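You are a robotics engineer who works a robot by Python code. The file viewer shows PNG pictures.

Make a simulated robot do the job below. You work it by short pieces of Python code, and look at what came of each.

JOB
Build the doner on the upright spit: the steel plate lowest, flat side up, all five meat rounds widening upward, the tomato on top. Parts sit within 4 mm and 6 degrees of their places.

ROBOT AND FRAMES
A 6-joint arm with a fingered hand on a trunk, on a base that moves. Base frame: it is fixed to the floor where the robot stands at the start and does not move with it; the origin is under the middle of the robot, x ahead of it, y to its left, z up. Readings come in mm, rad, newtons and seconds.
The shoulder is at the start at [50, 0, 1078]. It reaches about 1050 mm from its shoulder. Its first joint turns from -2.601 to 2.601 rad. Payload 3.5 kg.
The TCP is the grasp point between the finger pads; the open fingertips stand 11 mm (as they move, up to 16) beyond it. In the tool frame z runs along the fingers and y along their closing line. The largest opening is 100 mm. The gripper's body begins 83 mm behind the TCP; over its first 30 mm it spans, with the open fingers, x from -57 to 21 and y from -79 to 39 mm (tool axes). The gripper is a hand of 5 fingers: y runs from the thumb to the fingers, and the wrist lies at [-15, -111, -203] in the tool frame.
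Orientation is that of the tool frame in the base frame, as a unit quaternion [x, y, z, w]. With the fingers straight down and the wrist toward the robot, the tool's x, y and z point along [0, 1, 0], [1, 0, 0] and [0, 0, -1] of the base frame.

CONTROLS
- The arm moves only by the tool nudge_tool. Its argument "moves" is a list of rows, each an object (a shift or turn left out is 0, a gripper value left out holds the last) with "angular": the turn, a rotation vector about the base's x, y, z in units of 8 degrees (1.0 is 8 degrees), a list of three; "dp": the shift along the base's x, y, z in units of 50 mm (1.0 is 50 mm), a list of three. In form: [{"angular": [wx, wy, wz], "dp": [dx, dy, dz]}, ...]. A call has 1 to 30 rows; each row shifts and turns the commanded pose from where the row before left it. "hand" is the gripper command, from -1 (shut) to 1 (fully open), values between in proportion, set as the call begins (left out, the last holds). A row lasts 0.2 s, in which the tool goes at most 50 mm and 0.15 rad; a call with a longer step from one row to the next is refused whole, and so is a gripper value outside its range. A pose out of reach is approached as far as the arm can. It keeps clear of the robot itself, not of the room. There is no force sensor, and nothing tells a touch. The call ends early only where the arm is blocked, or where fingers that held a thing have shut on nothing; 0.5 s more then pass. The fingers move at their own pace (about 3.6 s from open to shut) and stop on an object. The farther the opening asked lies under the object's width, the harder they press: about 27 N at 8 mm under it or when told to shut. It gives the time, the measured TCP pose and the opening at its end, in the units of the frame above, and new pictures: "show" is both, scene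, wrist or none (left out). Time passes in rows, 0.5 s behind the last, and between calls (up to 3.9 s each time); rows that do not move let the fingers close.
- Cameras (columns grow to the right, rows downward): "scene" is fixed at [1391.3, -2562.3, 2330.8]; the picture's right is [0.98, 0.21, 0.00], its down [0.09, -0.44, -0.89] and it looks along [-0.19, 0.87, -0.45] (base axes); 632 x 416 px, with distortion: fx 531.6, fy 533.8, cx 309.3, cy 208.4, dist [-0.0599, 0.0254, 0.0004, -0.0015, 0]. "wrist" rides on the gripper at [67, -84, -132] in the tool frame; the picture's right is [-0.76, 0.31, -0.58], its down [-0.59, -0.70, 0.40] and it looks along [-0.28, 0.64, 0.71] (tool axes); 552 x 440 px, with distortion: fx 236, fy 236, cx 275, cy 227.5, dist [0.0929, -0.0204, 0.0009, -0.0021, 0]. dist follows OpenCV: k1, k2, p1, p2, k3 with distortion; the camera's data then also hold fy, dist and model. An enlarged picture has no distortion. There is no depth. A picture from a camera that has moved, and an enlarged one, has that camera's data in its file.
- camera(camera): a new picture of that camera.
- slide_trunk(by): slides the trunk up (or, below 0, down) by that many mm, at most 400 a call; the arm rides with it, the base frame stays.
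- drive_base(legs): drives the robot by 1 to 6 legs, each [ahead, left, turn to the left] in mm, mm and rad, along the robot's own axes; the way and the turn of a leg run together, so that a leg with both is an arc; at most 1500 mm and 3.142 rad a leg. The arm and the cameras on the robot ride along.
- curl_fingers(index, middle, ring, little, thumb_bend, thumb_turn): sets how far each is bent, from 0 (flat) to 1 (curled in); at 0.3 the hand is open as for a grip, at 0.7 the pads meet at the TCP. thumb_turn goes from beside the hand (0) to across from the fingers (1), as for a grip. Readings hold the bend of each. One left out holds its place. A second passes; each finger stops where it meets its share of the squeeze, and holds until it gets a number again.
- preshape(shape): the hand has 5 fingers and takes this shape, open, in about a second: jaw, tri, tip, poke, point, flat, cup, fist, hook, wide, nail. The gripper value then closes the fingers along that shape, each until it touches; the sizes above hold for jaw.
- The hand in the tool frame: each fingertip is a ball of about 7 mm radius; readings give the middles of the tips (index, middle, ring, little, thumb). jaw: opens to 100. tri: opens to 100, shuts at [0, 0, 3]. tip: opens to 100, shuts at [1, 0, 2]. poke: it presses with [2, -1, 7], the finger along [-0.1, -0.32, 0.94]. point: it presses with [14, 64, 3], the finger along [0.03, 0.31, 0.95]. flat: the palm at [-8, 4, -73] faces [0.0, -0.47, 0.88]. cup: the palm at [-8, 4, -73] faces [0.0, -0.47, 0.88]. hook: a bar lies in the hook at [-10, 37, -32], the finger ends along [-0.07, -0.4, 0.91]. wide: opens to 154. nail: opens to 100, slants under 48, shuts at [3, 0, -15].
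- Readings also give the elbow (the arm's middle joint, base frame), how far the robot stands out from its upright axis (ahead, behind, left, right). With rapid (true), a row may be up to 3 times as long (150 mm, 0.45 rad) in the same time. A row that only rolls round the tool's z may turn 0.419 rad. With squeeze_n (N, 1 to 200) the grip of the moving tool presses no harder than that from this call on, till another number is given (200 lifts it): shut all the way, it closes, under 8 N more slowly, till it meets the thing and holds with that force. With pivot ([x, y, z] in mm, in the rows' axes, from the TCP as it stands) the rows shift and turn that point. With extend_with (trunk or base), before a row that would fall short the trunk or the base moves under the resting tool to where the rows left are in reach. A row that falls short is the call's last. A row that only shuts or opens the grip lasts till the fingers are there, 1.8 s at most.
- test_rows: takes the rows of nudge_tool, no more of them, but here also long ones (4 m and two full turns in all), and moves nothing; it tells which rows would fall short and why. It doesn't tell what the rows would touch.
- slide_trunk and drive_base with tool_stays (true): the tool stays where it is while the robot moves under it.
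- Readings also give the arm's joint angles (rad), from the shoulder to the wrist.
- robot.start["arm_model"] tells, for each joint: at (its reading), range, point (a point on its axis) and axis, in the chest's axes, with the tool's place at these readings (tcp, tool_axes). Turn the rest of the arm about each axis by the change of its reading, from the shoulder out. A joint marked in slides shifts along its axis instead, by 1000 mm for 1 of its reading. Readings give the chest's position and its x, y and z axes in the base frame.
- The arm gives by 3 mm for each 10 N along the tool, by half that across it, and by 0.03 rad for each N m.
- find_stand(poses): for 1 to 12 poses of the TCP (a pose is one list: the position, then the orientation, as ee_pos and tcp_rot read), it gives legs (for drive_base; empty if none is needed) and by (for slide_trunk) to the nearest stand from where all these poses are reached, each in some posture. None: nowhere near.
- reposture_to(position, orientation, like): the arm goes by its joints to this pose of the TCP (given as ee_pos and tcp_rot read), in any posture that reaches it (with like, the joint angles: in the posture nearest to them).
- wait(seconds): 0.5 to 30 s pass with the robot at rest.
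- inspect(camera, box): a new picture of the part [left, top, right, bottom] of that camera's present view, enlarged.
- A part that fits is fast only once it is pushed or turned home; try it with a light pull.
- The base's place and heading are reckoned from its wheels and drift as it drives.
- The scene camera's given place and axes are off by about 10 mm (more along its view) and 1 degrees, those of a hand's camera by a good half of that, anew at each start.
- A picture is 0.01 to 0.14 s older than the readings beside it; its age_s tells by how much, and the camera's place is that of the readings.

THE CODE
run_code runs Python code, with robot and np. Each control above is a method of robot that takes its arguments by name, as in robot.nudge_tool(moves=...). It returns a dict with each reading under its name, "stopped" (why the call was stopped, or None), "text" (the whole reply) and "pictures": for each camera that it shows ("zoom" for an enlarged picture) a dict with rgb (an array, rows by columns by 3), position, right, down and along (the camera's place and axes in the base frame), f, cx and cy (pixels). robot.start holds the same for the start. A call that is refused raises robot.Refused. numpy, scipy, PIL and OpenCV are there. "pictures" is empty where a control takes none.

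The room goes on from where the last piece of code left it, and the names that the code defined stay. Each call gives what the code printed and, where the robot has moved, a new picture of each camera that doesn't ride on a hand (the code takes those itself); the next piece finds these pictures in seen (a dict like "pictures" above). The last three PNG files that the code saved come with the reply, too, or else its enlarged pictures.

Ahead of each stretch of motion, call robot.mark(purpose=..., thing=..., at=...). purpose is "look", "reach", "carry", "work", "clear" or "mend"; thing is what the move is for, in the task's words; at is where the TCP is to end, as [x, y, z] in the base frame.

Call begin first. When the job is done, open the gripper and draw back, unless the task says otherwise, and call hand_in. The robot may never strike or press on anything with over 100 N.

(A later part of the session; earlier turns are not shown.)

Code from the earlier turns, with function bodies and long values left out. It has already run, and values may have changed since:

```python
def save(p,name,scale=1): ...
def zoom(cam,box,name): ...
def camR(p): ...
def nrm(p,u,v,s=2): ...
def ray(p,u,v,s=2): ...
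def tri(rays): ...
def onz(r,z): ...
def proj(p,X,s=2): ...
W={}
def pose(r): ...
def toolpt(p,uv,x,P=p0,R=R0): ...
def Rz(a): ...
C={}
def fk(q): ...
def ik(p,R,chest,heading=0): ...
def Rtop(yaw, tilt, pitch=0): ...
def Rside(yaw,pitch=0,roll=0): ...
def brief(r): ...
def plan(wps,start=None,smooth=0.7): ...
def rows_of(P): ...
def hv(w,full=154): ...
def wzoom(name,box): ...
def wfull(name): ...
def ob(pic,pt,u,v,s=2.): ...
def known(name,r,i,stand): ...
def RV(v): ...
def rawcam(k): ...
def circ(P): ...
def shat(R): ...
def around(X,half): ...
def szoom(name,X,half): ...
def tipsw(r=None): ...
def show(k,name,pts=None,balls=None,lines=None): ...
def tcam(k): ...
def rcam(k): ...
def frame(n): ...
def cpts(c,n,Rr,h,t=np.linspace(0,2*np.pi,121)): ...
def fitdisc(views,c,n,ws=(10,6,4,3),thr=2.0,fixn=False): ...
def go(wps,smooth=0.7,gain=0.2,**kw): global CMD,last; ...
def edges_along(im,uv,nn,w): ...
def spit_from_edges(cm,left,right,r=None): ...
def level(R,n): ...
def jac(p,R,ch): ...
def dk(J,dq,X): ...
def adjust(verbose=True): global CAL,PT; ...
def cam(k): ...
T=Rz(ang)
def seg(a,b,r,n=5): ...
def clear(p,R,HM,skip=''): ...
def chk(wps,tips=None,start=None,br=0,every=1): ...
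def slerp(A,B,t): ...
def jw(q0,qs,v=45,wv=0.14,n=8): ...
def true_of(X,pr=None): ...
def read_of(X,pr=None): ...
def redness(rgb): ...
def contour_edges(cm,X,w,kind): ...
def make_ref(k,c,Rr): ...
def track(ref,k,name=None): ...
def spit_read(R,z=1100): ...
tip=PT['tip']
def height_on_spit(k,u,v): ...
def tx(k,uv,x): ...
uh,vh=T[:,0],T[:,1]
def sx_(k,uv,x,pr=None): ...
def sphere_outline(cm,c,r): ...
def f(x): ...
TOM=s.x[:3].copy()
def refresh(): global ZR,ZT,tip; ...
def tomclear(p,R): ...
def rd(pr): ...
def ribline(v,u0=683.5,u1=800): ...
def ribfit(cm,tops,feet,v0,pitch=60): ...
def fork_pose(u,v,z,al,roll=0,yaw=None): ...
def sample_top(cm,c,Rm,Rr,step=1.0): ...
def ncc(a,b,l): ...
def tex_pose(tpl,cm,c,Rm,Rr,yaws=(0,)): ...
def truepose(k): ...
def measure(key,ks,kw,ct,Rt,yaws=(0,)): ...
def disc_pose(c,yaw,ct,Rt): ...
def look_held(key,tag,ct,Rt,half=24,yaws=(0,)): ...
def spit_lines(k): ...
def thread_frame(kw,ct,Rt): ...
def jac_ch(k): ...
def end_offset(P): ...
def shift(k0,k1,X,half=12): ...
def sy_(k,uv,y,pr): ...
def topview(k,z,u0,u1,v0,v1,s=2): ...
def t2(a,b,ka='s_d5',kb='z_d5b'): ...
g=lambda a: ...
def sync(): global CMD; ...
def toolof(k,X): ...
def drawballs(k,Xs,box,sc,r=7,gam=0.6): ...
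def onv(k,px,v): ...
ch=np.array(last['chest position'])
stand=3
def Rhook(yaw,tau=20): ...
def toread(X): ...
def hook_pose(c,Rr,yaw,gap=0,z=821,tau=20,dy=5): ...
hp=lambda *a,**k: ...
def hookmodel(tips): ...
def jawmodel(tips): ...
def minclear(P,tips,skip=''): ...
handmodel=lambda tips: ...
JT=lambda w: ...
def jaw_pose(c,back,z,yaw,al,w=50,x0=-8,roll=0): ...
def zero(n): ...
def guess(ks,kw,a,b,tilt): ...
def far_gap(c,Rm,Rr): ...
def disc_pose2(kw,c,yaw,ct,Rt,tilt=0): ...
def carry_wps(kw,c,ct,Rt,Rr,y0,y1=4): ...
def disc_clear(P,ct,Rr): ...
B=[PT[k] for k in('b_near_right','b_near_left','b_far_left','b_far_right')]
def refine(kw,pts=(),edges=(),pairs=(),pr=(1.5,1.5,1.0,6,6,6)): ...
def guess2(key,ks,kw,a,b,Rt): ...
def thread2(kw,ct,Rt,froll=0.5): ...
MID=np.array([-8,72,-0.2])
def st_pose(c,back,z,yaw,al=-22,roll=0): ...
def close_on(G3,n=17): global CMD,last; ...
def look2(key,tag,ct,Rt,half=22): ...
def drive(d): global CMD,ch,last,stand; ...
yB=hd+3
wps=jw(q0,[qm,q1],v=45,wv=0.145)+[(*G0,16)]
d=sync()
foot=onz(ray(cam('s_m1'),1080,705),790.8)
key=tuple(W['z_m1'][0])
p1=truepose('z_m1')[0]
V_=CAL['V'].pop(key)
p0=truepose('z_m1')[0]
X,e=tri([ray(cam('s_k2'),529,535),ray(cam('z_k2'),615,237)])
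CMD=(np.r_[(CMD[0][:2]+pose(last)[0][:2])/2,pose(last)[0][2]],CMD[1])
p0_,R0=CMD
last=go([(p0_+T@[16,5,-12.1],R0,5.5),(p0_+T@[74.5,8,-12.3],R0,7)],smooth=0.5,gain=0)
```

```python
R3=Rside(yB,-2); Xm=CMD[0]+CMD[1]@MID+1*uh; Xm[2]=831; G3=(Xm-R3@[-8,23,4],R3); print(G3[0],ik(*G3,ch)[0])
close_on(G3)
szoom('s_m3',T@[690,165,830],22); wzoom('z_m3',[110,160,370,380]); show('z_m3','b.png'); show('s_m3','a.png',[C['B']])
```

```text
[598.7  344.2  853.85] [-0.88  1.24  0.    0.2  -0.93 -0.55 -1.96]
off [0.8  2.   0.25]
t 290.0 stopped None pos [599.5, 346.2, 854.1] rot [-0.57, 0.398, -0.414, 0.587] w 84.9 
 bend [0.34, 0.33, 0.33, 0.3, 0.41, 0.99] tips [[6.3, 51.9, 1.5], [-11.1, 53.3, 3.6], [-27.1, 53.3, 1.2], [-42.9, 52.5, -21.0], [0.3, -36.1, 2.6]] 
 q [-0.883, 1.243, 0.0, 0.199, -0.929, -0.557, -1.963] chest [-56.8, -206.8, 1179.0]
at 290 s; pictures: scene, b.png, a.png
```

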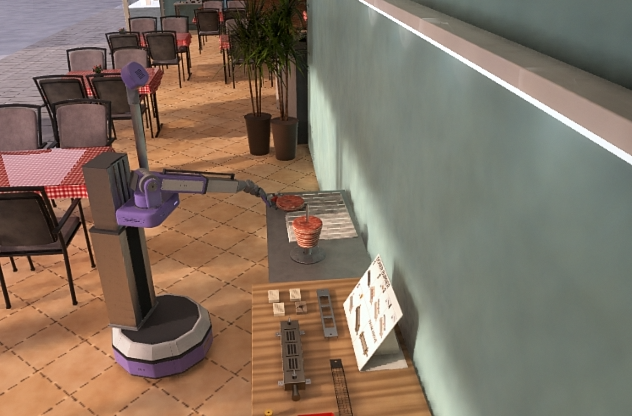

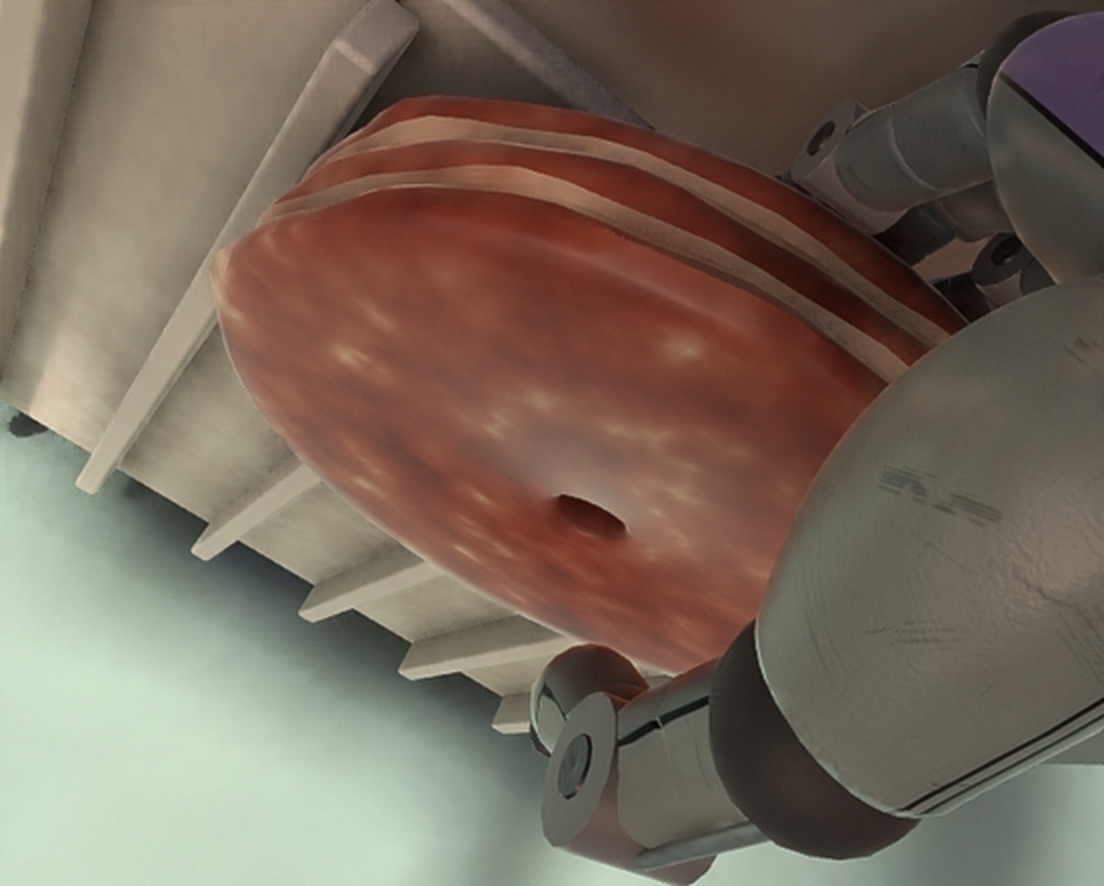

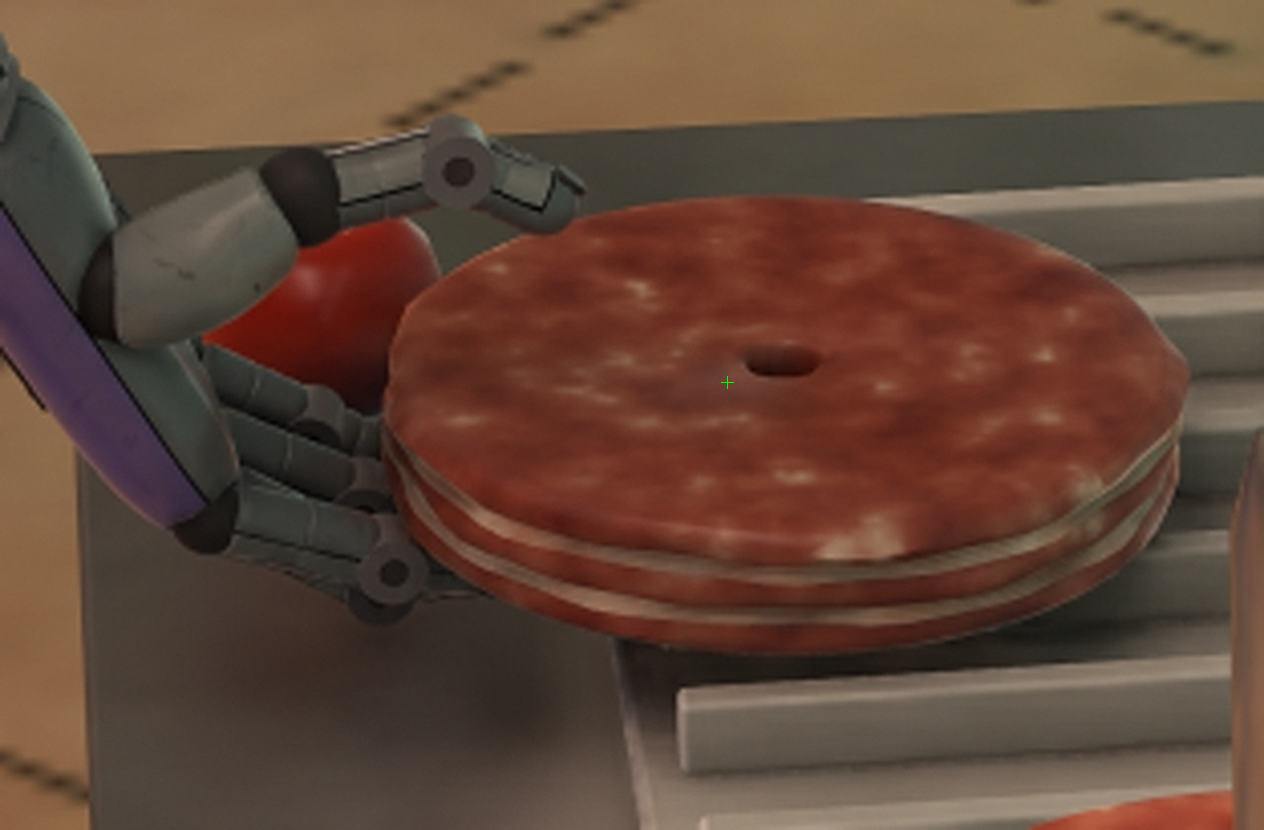

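```python
for i in range(3):
    last=robot.wait(seconds=0.6); print(last['clock'],last['width'],last['fingertips'])
    if i==0 and last['fingertips'][4][1]<-34: break
szoom('s_m4',T@[690,165,830],22); show('s_m4','a.png',[C['B']])
```

```text
292.7 84.8 [[6.3, 51.9, 1.5], [-11.1, 53.3, 3.6], [-27.1, 53.3, 1.2], [-42.9, 52.5, -21.0], [0.3, -36.1, 2.6]]
at 293 s; pictures: scene, a.png
```

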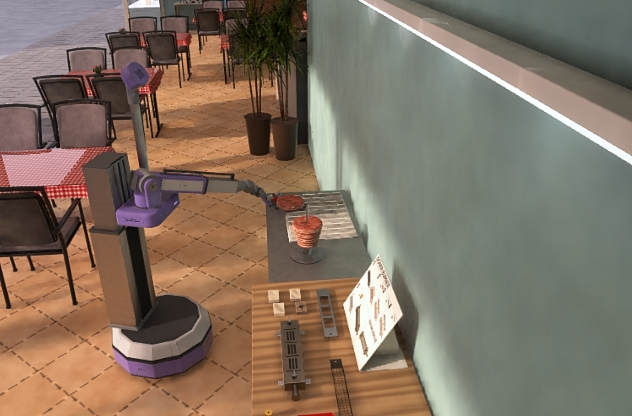

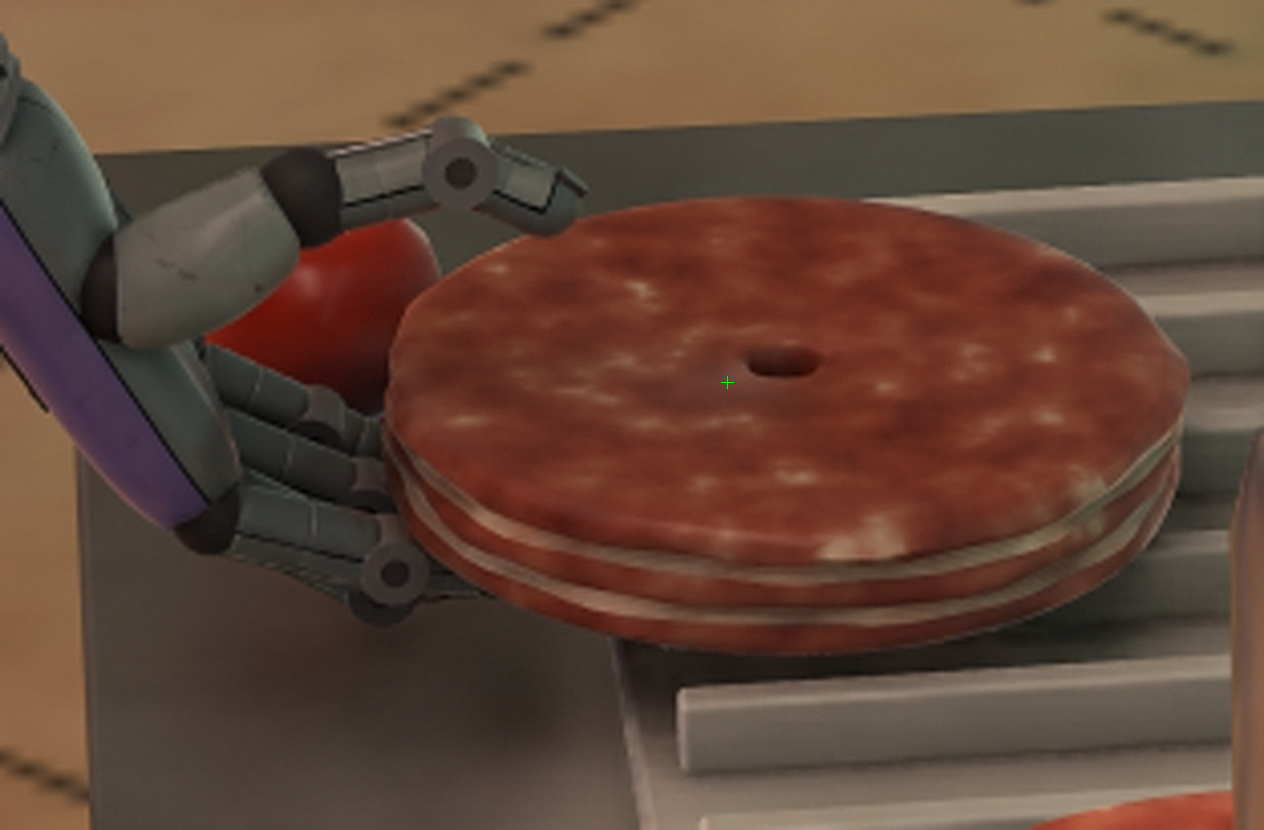

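```python
last=robot.curl_fingers(index=0.54,middle=0.54,ring=0.5,little=0.48); brief(last)
last=robot.nudge_tool(moves=zero(2),hand=-1); brief(last)
szoom('s_m5',T@[690,165,830],22); wzoom('z_m5',[110,160,370,380]); show('z_m5','b.png'); show('s_m5','a.png',[C['B']])
```

```text
t 296.0 stopped None pos [599.4, 345.0, 853.9] rot [-0.571, 0.4, -0.415, 0.585] w 54.8 
 bend [0.48, 0.56, 0.5, 0.49, 0.48, 1.0] tips [[5.6, 33.7, 3.5], [-10.5, 26.7, 2.5], [-27.7, 32.5, 0.8], [-42.8, 35.9, -14.1], [-0.1, -34.8, 2.3]] 
 q [-0.883, 1.243, 0.0, 0.201, -0.922, -0.56, -1.972] chest [-56.6, -206.7, 1179.0]
t 297.0 stopped None pos [599.8, 346.9, 853.9] rot [-0.572, 0.399, -0.415, 0.585] w 53.8 
 bend [0.46, 0.48, 0.49, 0.52, 0.5, 1.0] tips [[5.9, 35.3, 3.7], [-11.2, 34.4, 4.4], [-27.7, 32.5, 0.8], [-42.8, 32.0, -12.3], [1.8, -29.4, 3.1]] 
 q [-0.883, 1.243, 0.0, 0.199, -0.922, -0.56, -1.974] chest [-56.8, -206.8, 1179.0]
at 297 s; pictures: scene, b.png, a.png
```

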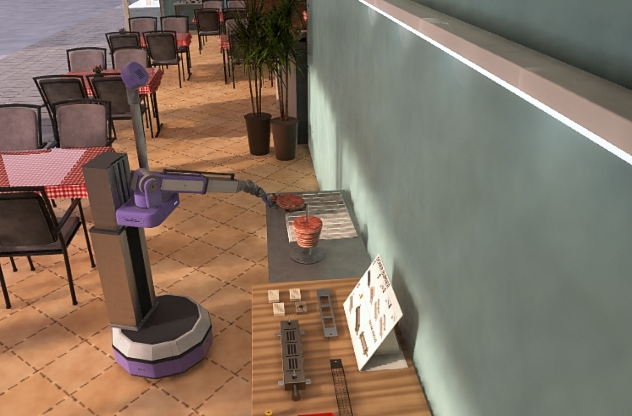

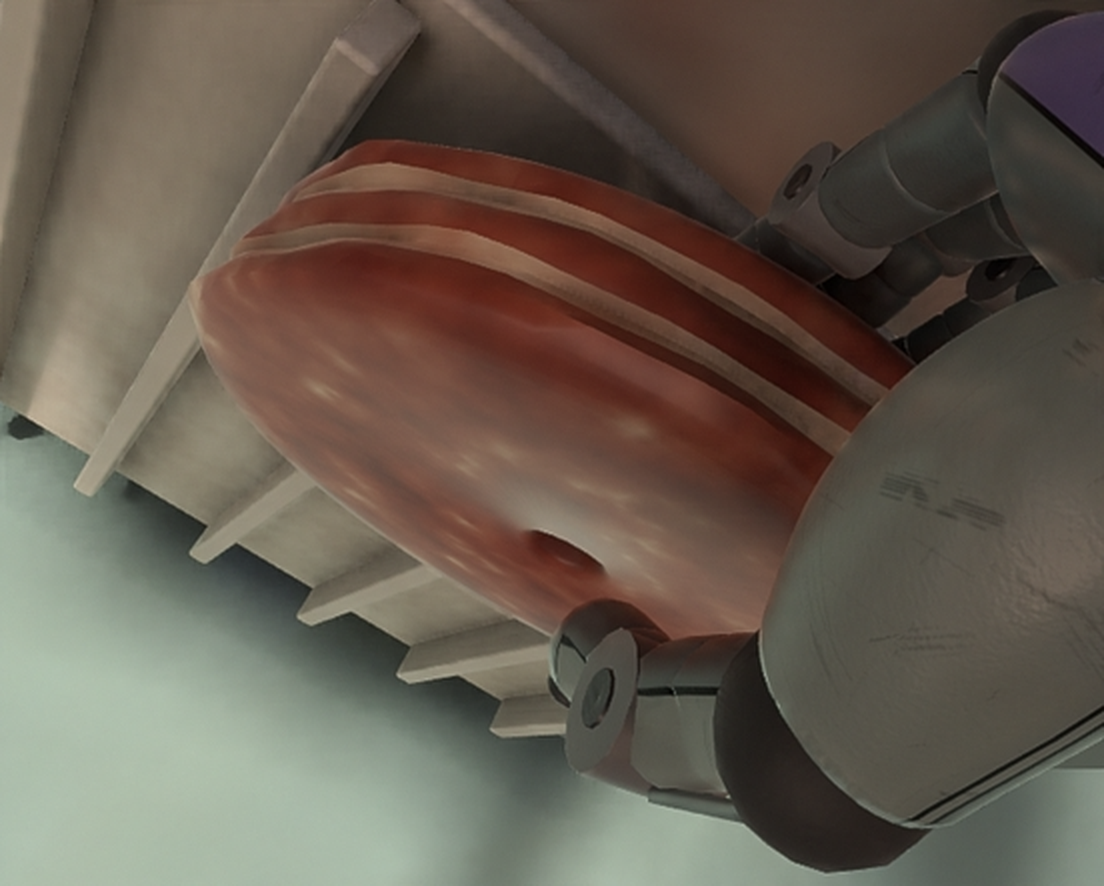

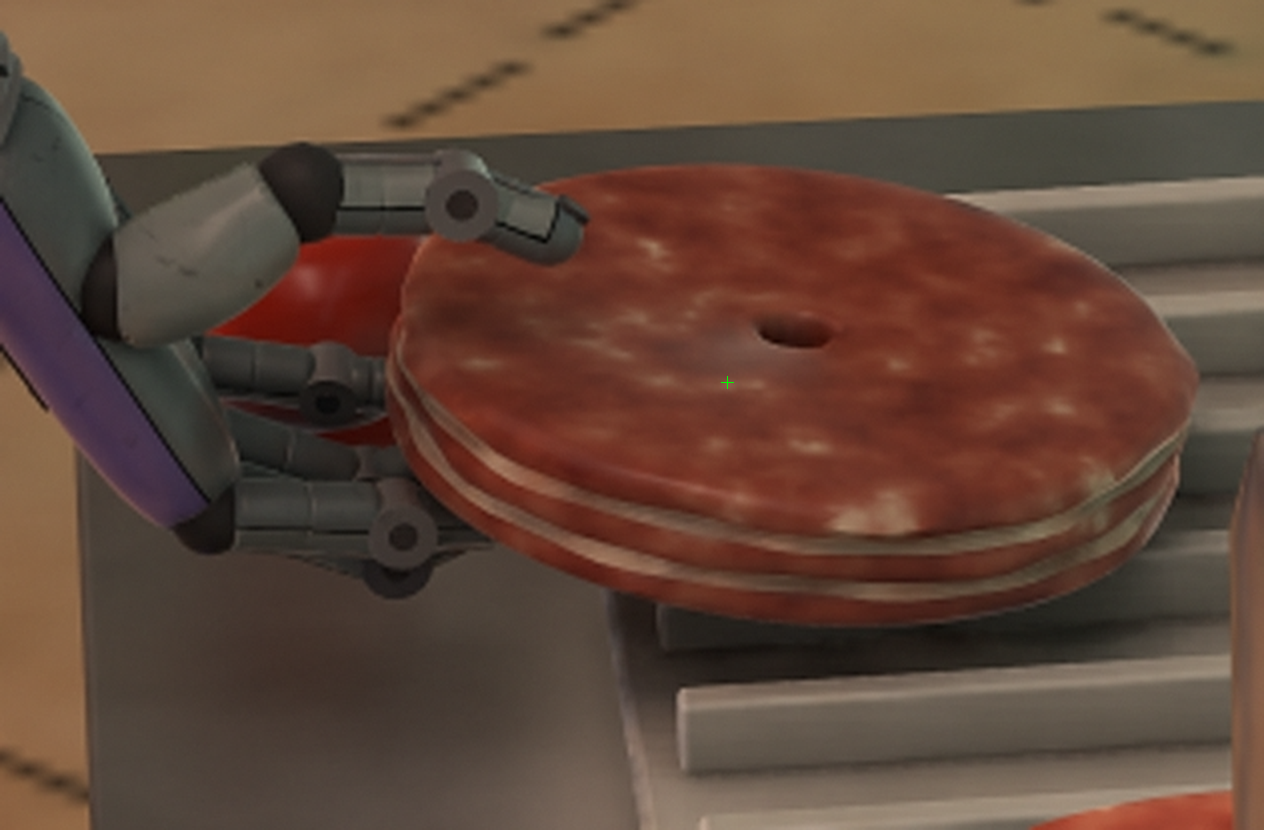

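```python
last=robot.wait(seconds=0.8); print(last['clock'],last['width'],last['fingertips'])
szoom('s_m6',T@[690,165,830],22); wzoom('z_m6',[110,160,370,380]); show('z_m6','b.png'); show('s_m6','a.png',[C['B']])
```

```text
298.8 38.6 [[6.4, 30.4, 4.2], [-10.9, 30.5, 4.2], [-27.3, 30.2, 0.5], [-43.4, 28.0, -11.8], [1.9, -11.0, -1.2]]
at 299 s; pictures: scene, b.png, a.png
```

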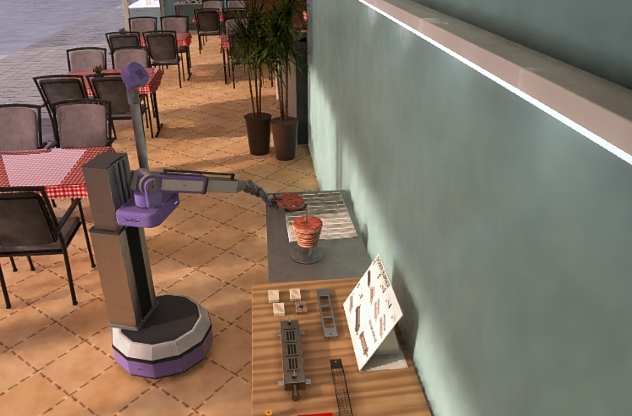

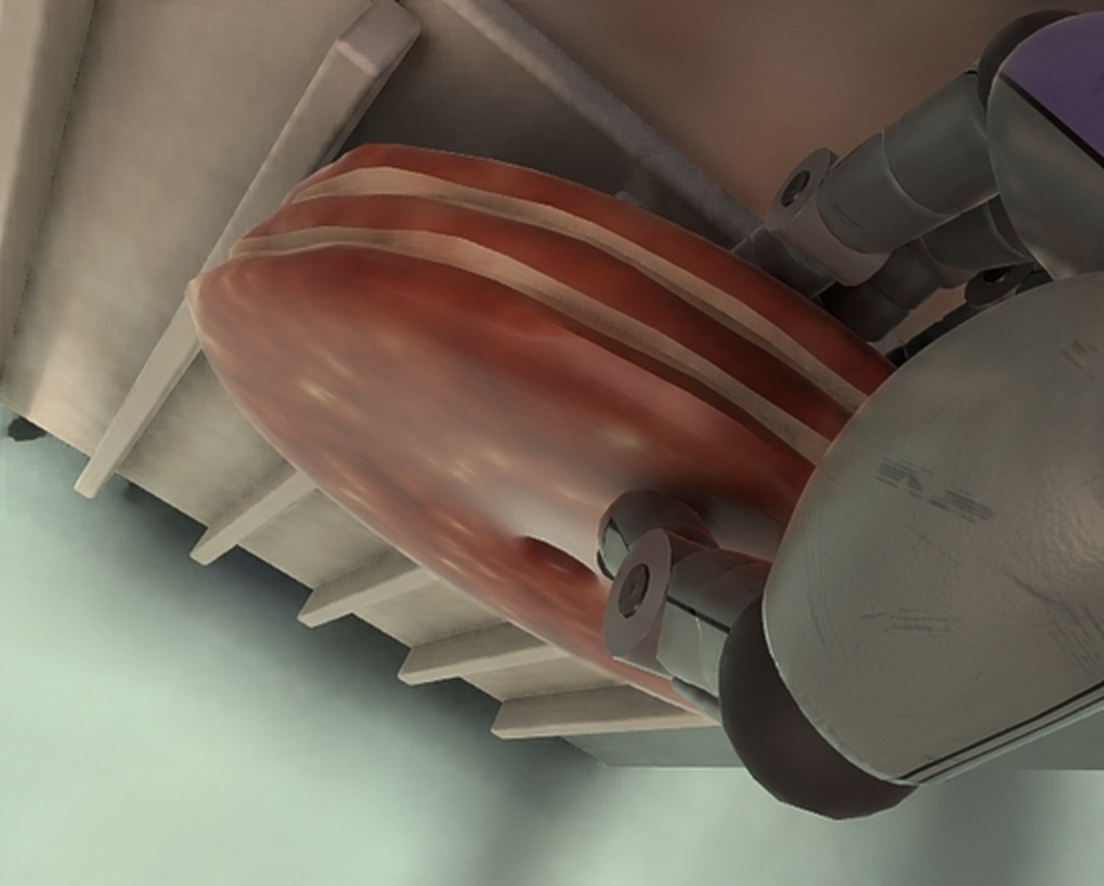

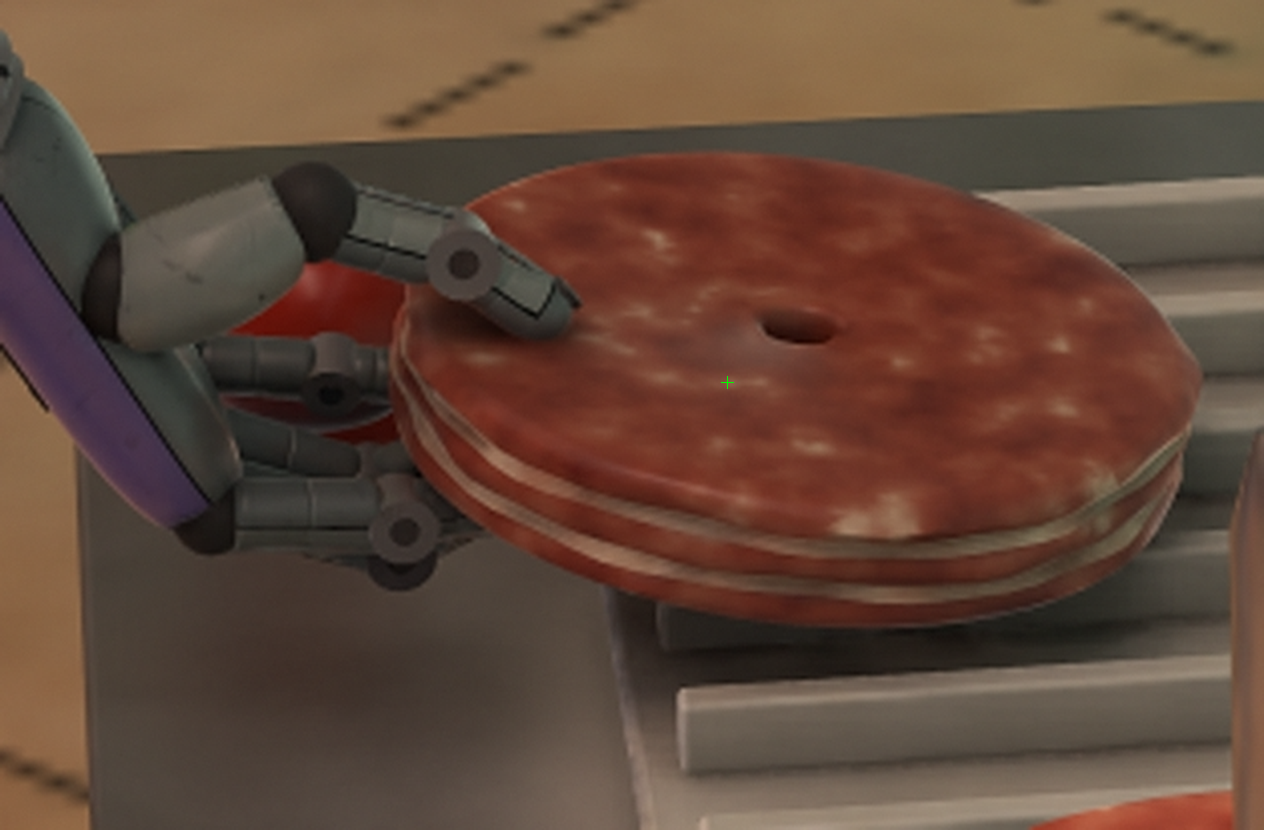

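```python
p,R=truepose('z_m6')
ct,Rt=guess2('B','s_m6','z_m6',(798,324),(560,558),R.T@RV(np.radians(9)*vh)); ct,Rt,c,Rm=measure('B','s_m6','z_m6',ct,Rt)
robot.mark(purpose='carry',thing='fifth meat round',at=[805.,-133.,1040.])
last=go([(CMD[0]+[0,0,26]-6*vh,Rside(yB-1,-14,-1),4,0.03)])
ct,Rt,c,Rm=look2('B','m7',ct,Rt,25)
```

```text
hole [649.33 371.35 851.39] [0.39, 0.39]
top centre [649.67 372.24 852.43] gap [0.83, 0.83] lean scene [8.08 1.02] wrist [8.55 0.92] ncc 0.95 0.44 
 in hand [-8.15  2.85 57.08] [  2.25 -56.44   9.64] change [-0.74  0.54  0.36] [0.88 0.51 1.3 ]
10 rows; off [1.97 2.24 0.95] [-0.28  0.57 -0.1 ]
t 301.9 stopped None pos [602.4, 340.7, 880.8] rot [-0.508, 0.356, -0.463, 0.634] w 36.9 
 bend [0.5, 0.51, 0.52, 0.57, 0.62, 1.0] tips [[6.4, 30.4, 4.2], [-10.9, 30.5, 4.2], [-26.6, 30.5, -0.2], [-42.1, 26.3, -11.7], [2.3, -12.0, 0.4]] 
 q [-0.895, 1.213, 0.0, 0.192, -1.367, -0.539, -1.573] chest [-56.4, -206.5, 1179.0]
top centre [654.68 364.29 886.51] gap [0.77, 0.77] lean scene [ 2.55 -0.99] wrist [ 3.1  -0.74] ncc 0.93 0.45 
 in hand [-6.61  8.26 58.7 ] [  2.88 -55.11  15.41] change [ 1.58 -2.24 -0.47] [-0.03  2.26  0.02]
since last [1.54 5.41 1.62] [-6.03  2.26  0.14]
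at 302 s; pictures: scene, a.png, b.png
```

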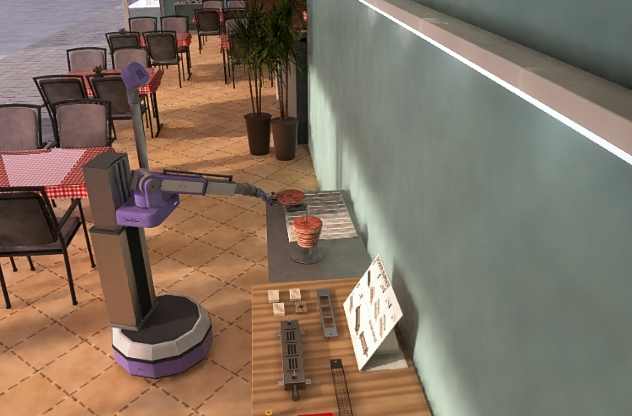

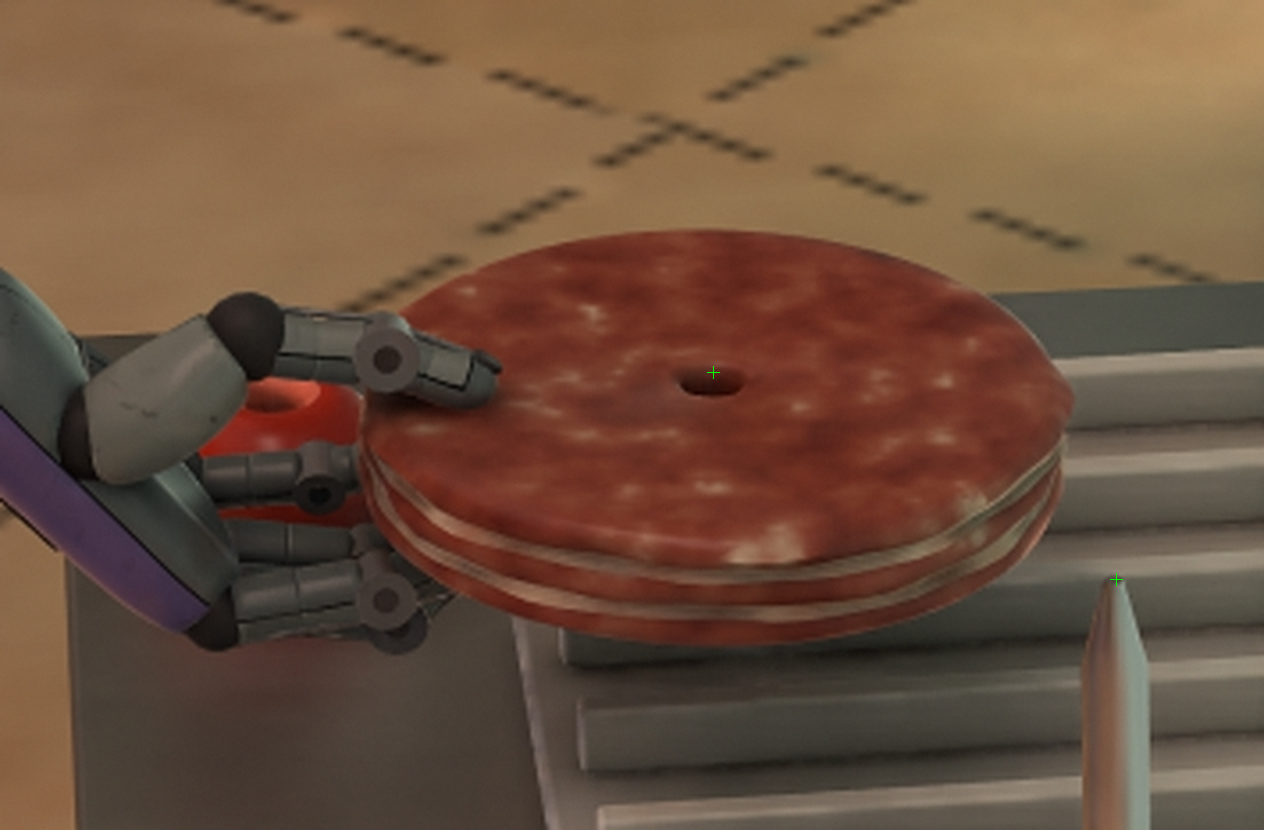

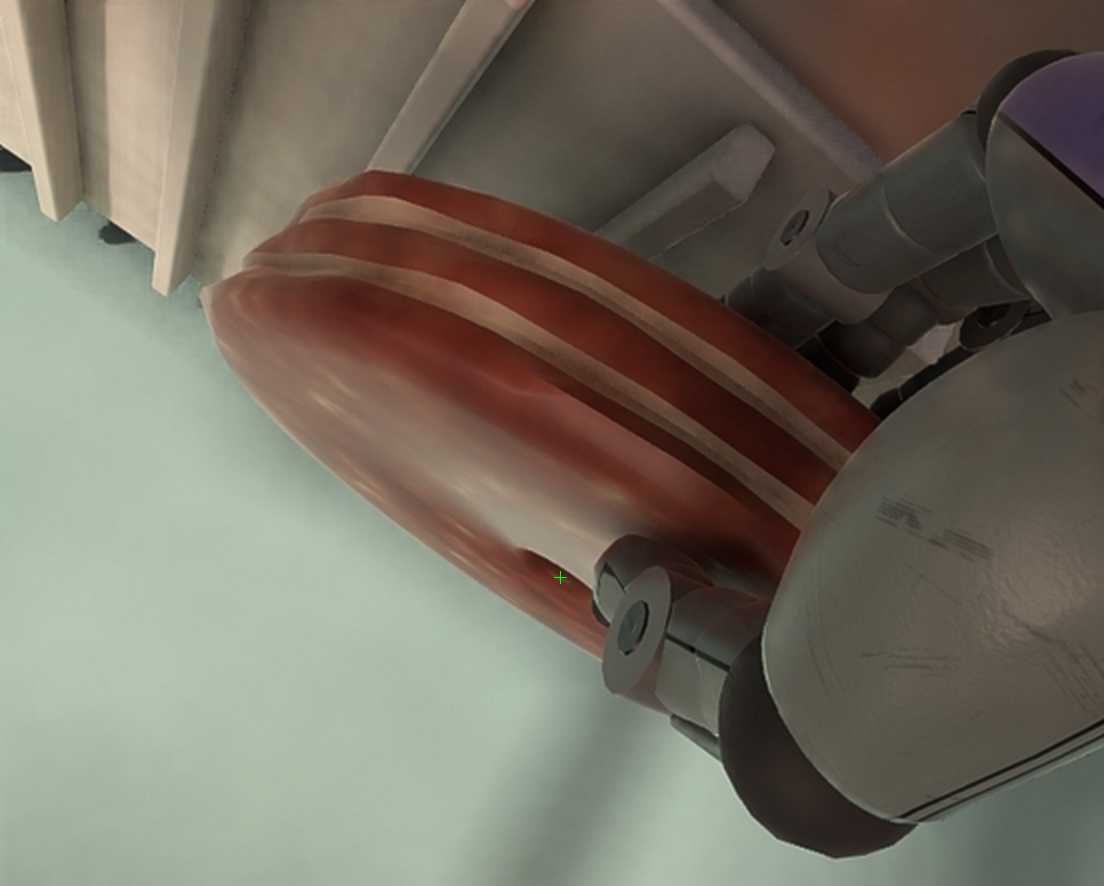

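```python
ON=[]
Rt2=RV(np.radians([0,0,-1.2]))@Rt
wps=carry_wps('w_m7',c,ct,Rt2,100,yB-2,-8); wps[-1]=(wps[-1][0]+[0,0,2],)+wps[-1][1:]
P=plan(wps,CMD,1.3); dc=disc_clear(P,ct,88); print(len(P),dc,minclear(P,last['fingertips']))
Q=np.array([ik(p,R,ch)[0] for p,R in P]); print(Q.min(0),Q.max(0),np.abs(np.diff(Q,axis=0)).max(0))
assert Q[:,6].min()>-2.95 and dc>14 and len(P)<=31
last=go(wps,smooth=1.3)
ct,Rt,c,Rm=look2('B','m8',ct,Rt,28)
wzoom('z_m8s',[250,0,450,240]); show('z_m8s','c.png',B,None,spit_lines('z_m8s')); print(proj(cam('z_m8s'),np.array(B)))
```

```text
29 18.70923090210499 {'table': 32, 'spit': 34}
[-0.9   1.21  0.    0.09 -1.39 -0.57 -2.39] [-0.2   1.6   0.    0.19 -0.72 -0.53 -1.55] [0.04 0.03 0.   0.01 0.05 0.01 0.06]
28 rows; off [2.05 1.9  1.22] [ 0.19  0.06 -0.22]
t 307.8 stopped None pos [810.4, -131.2, 1138.1] rot [0.402, -0.452, 0.609, -0.513] w 36.6 
 bend [0.5, 0.5, 0.52, 0.57, 0.62, 1.0] tips [[5.9, 32.2, 3.5], [-9.7, 30.9, 3.9], [-27.8, 30.4, 0.8], [-41.8, 27.3, -12.0], [2.2, -12.1, -0.5]] 
 q [-0.206, 1.593, 0.0, 0.129, -0.716, -0.536, -2.386] chest [-54.7, -207.7, 1177.9]
top centre [ 866.84 -134.1  1145.77] gap [0.53, 0.53] lean scene [-1.66 -1.59] wrist [-1.48 -1.34] ncc 0.94 0.82 
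 in hand [-5.76  8.44 59.47] [  3.25 -55.49  13.93] change [ 0.9  -1.74  1.31] [1.52 0.39 0.29]
since last [0.85 0.19 0.78] [1.52 0.39 0.29]
[[443.74 359.48]
 [534.43  45.54]
 [868.6  169.88]
 [687.07 464.07]]
at 308 s; pictures: scene, a.png, b.png, c.png
```

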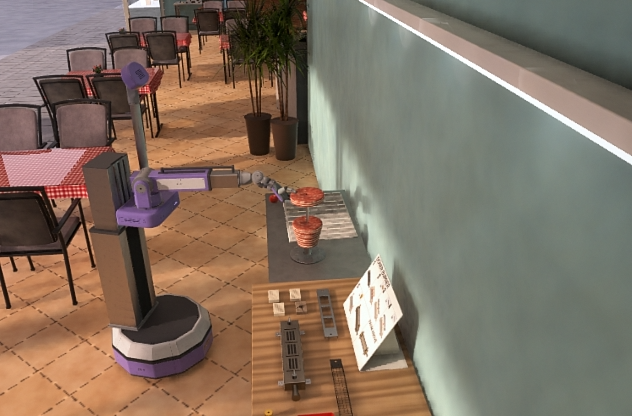

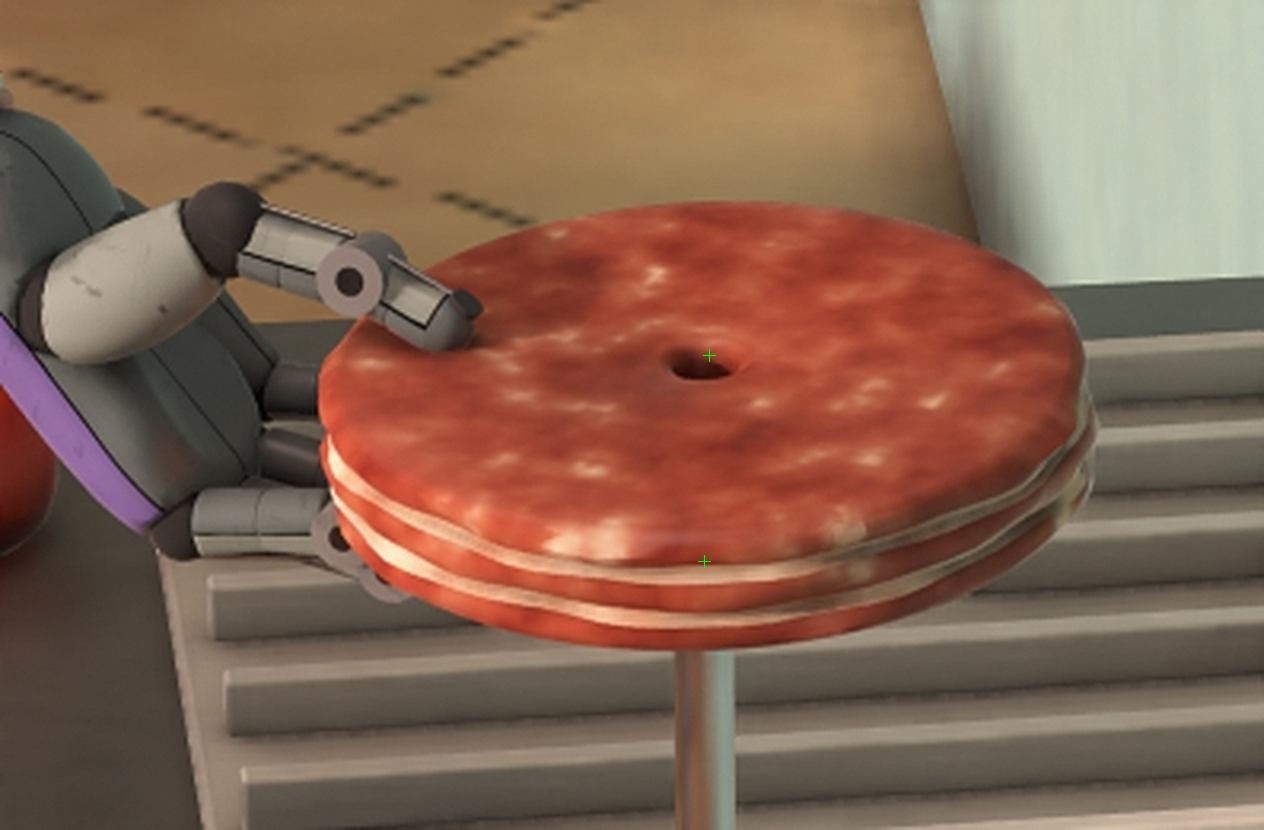

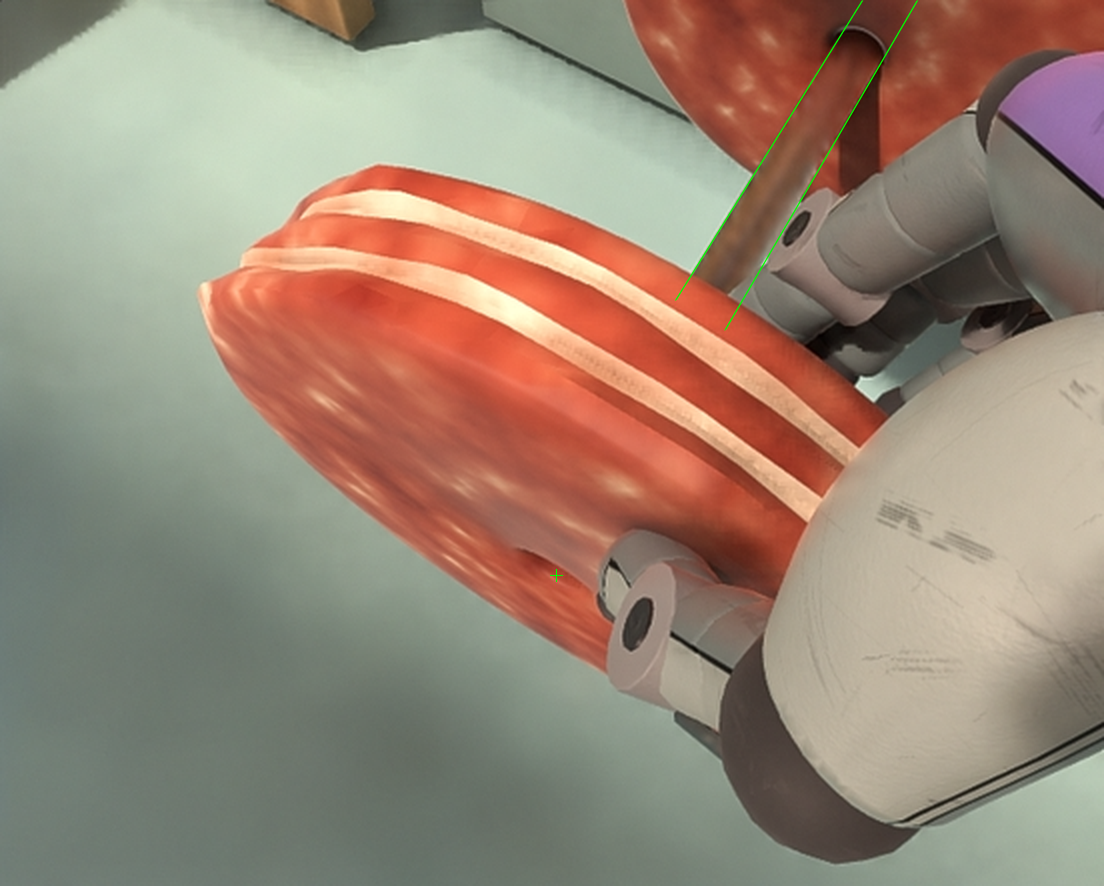

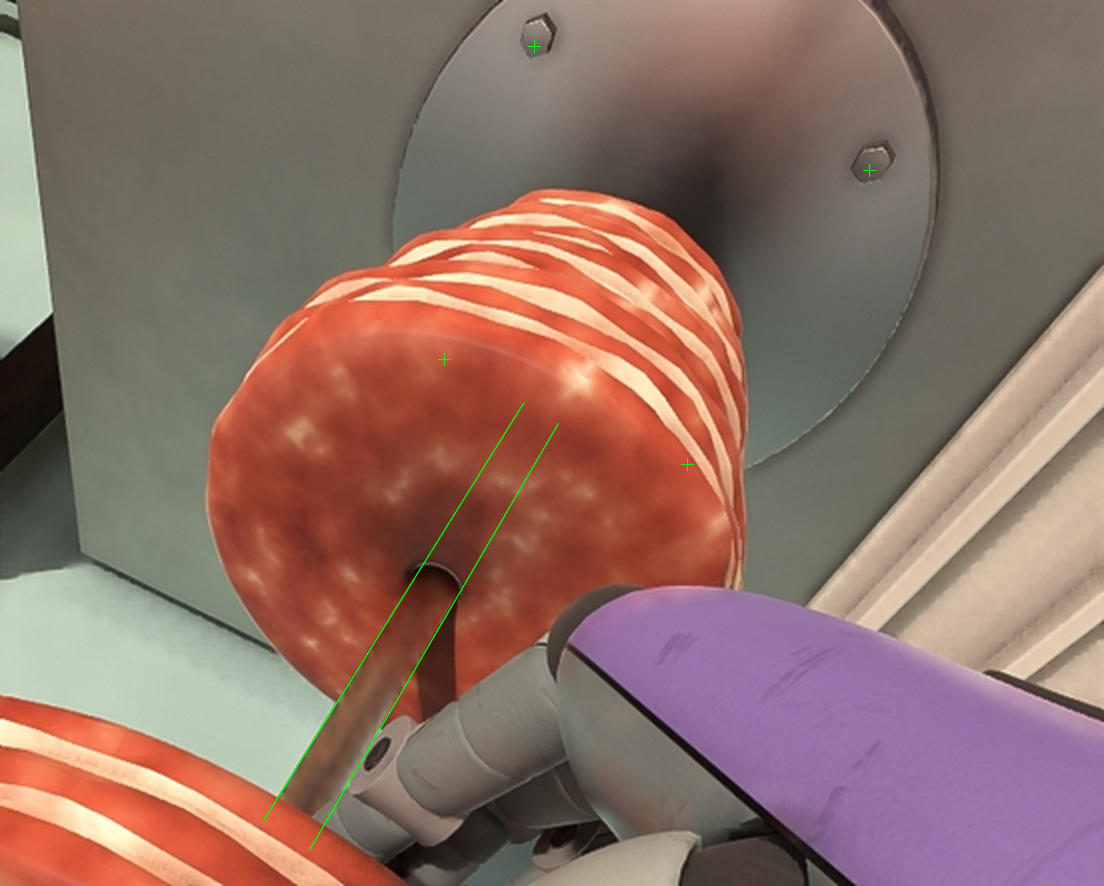

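```python
at=thread2('w_m8',ct,Rt,0.6); CMD=((CMD[0]+pose(last)[0])/2,pose(last)[1])
print(at(1133)[0]-pose(last)[0])
assert np.linalg.norm((at(1133)[0]-pose(last)[0])[:2])<6
last=go([(*at(1131),6,0.04),(*at(1054),9)])
szoom('s_m9',np.r_[tip[:2],1020]-[30,0,0],28); show('s_m9','a.png')
```

```text
[ -1.13  -2.86 -11.24]
14 rows; off [-0.47  0.16 -0.26] [-0.11  0.19  0.18]
t 310.8 stopped None pos [808.8, -133.9, 1047.6] rot [0.416, -0.454, 0.606, -0.504] w 35.2 
 bend [0.5, 0.5, 0.51, 0.57, 0.61, 1.0] tips [[5.5, 32.2, 4.4], [-10.6, 31.7, 3.4], [-28.9, 31.6, 1.4], [-43.4, 27.7, -11.6], [2.1, -10.9, -0.9]] 
 q [-0.206, 1.454, 0.0, 0.133, -0.871, -0.459, -2.222] chest [-54.7, -207.8, 1177.9]
at 311 s; pictures: scene, a.png
```

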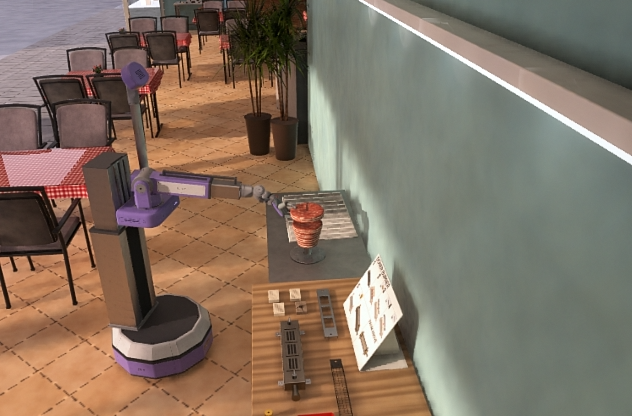

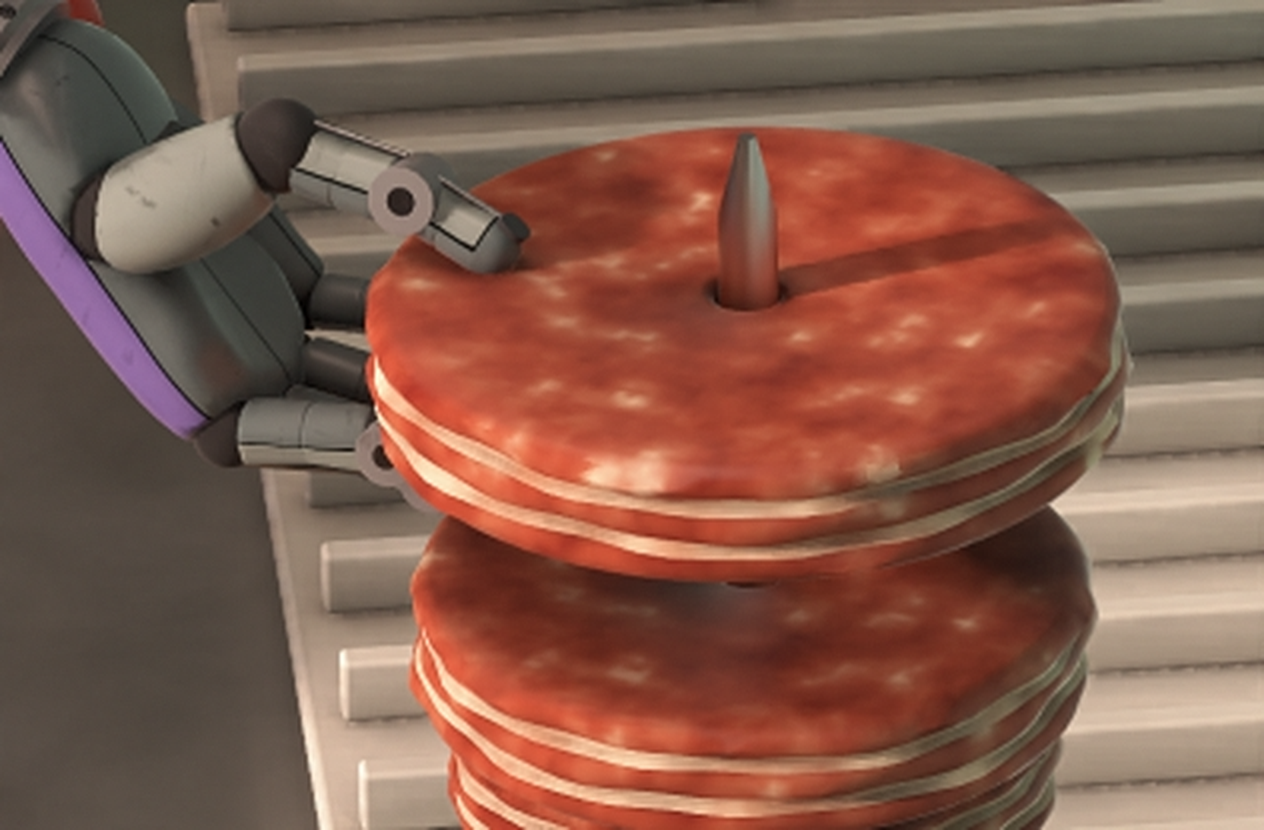

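```python
robot.mark(purpose='clear',thing='fifth meat round',at=[float(x) for x in at(1033,68)[0]])
last=robot.curl_fingers(thumb_bend=0.45); brief(last)
last=go([(*at(1048,15),9),(*at(1039,30),9),(*at(1034,42),9),(*at(1033,68),10)])
szoom('s_m10',np.r_[tip[:2],975]-[20,0,0],34); show('s_m10','a.png',[np.r_[tip[:2],1011.3]])
szoom('s_t0',TOM,9); show('s_t0','b.png',[TOM])
```

```text
t 312.0 stopped None pos [808.3, -133.5, 1047.6] rot [0.417, -0.453, 0.606, -0.503] w 50.6 
 bend [0.48, 0.48, 0.5, 0.57, 0.48, 1.0] tips [[4.8, 34.3, 4.0], [-11.2, 33.4, 4.1], [-27.2, 32.6, 0.5], [-43.4, 27.7, -11.6], [-1.4, -30.5, 1.7]] 
 q [-0.206, 1.454, 0.0, 0.133, -0.871, -0.459, -2.225] chest [-56.6, -207.8, 1179.3]
11 rows; off [-0.07  0.3   1.74] [-0.22 -0.05 -0.06]
t 315.4 stopped None pos [741.9, -124.0, 1028.6] rot [0.414, -0.453, 0.608, -0.503] w 56.5 
 bend [0.5, 0.5, 0.51, 0.57, 0.44, 1.0] tips [[5.3, 32.6, 4.2], [-11.3, 31.7, 3.1], [-27.5, 31.0, 1.0], [-43.4, 27.7, -11.6], [-2.9, -38.1, 2.4]] 
 q [-0.246, 1.401, 0.0, 0.075, -1.007, -0.459, -2.068] chest [-56.9, -207.9, 1179.3]
at 315 s; pictures: scene, a.png, b.png
```

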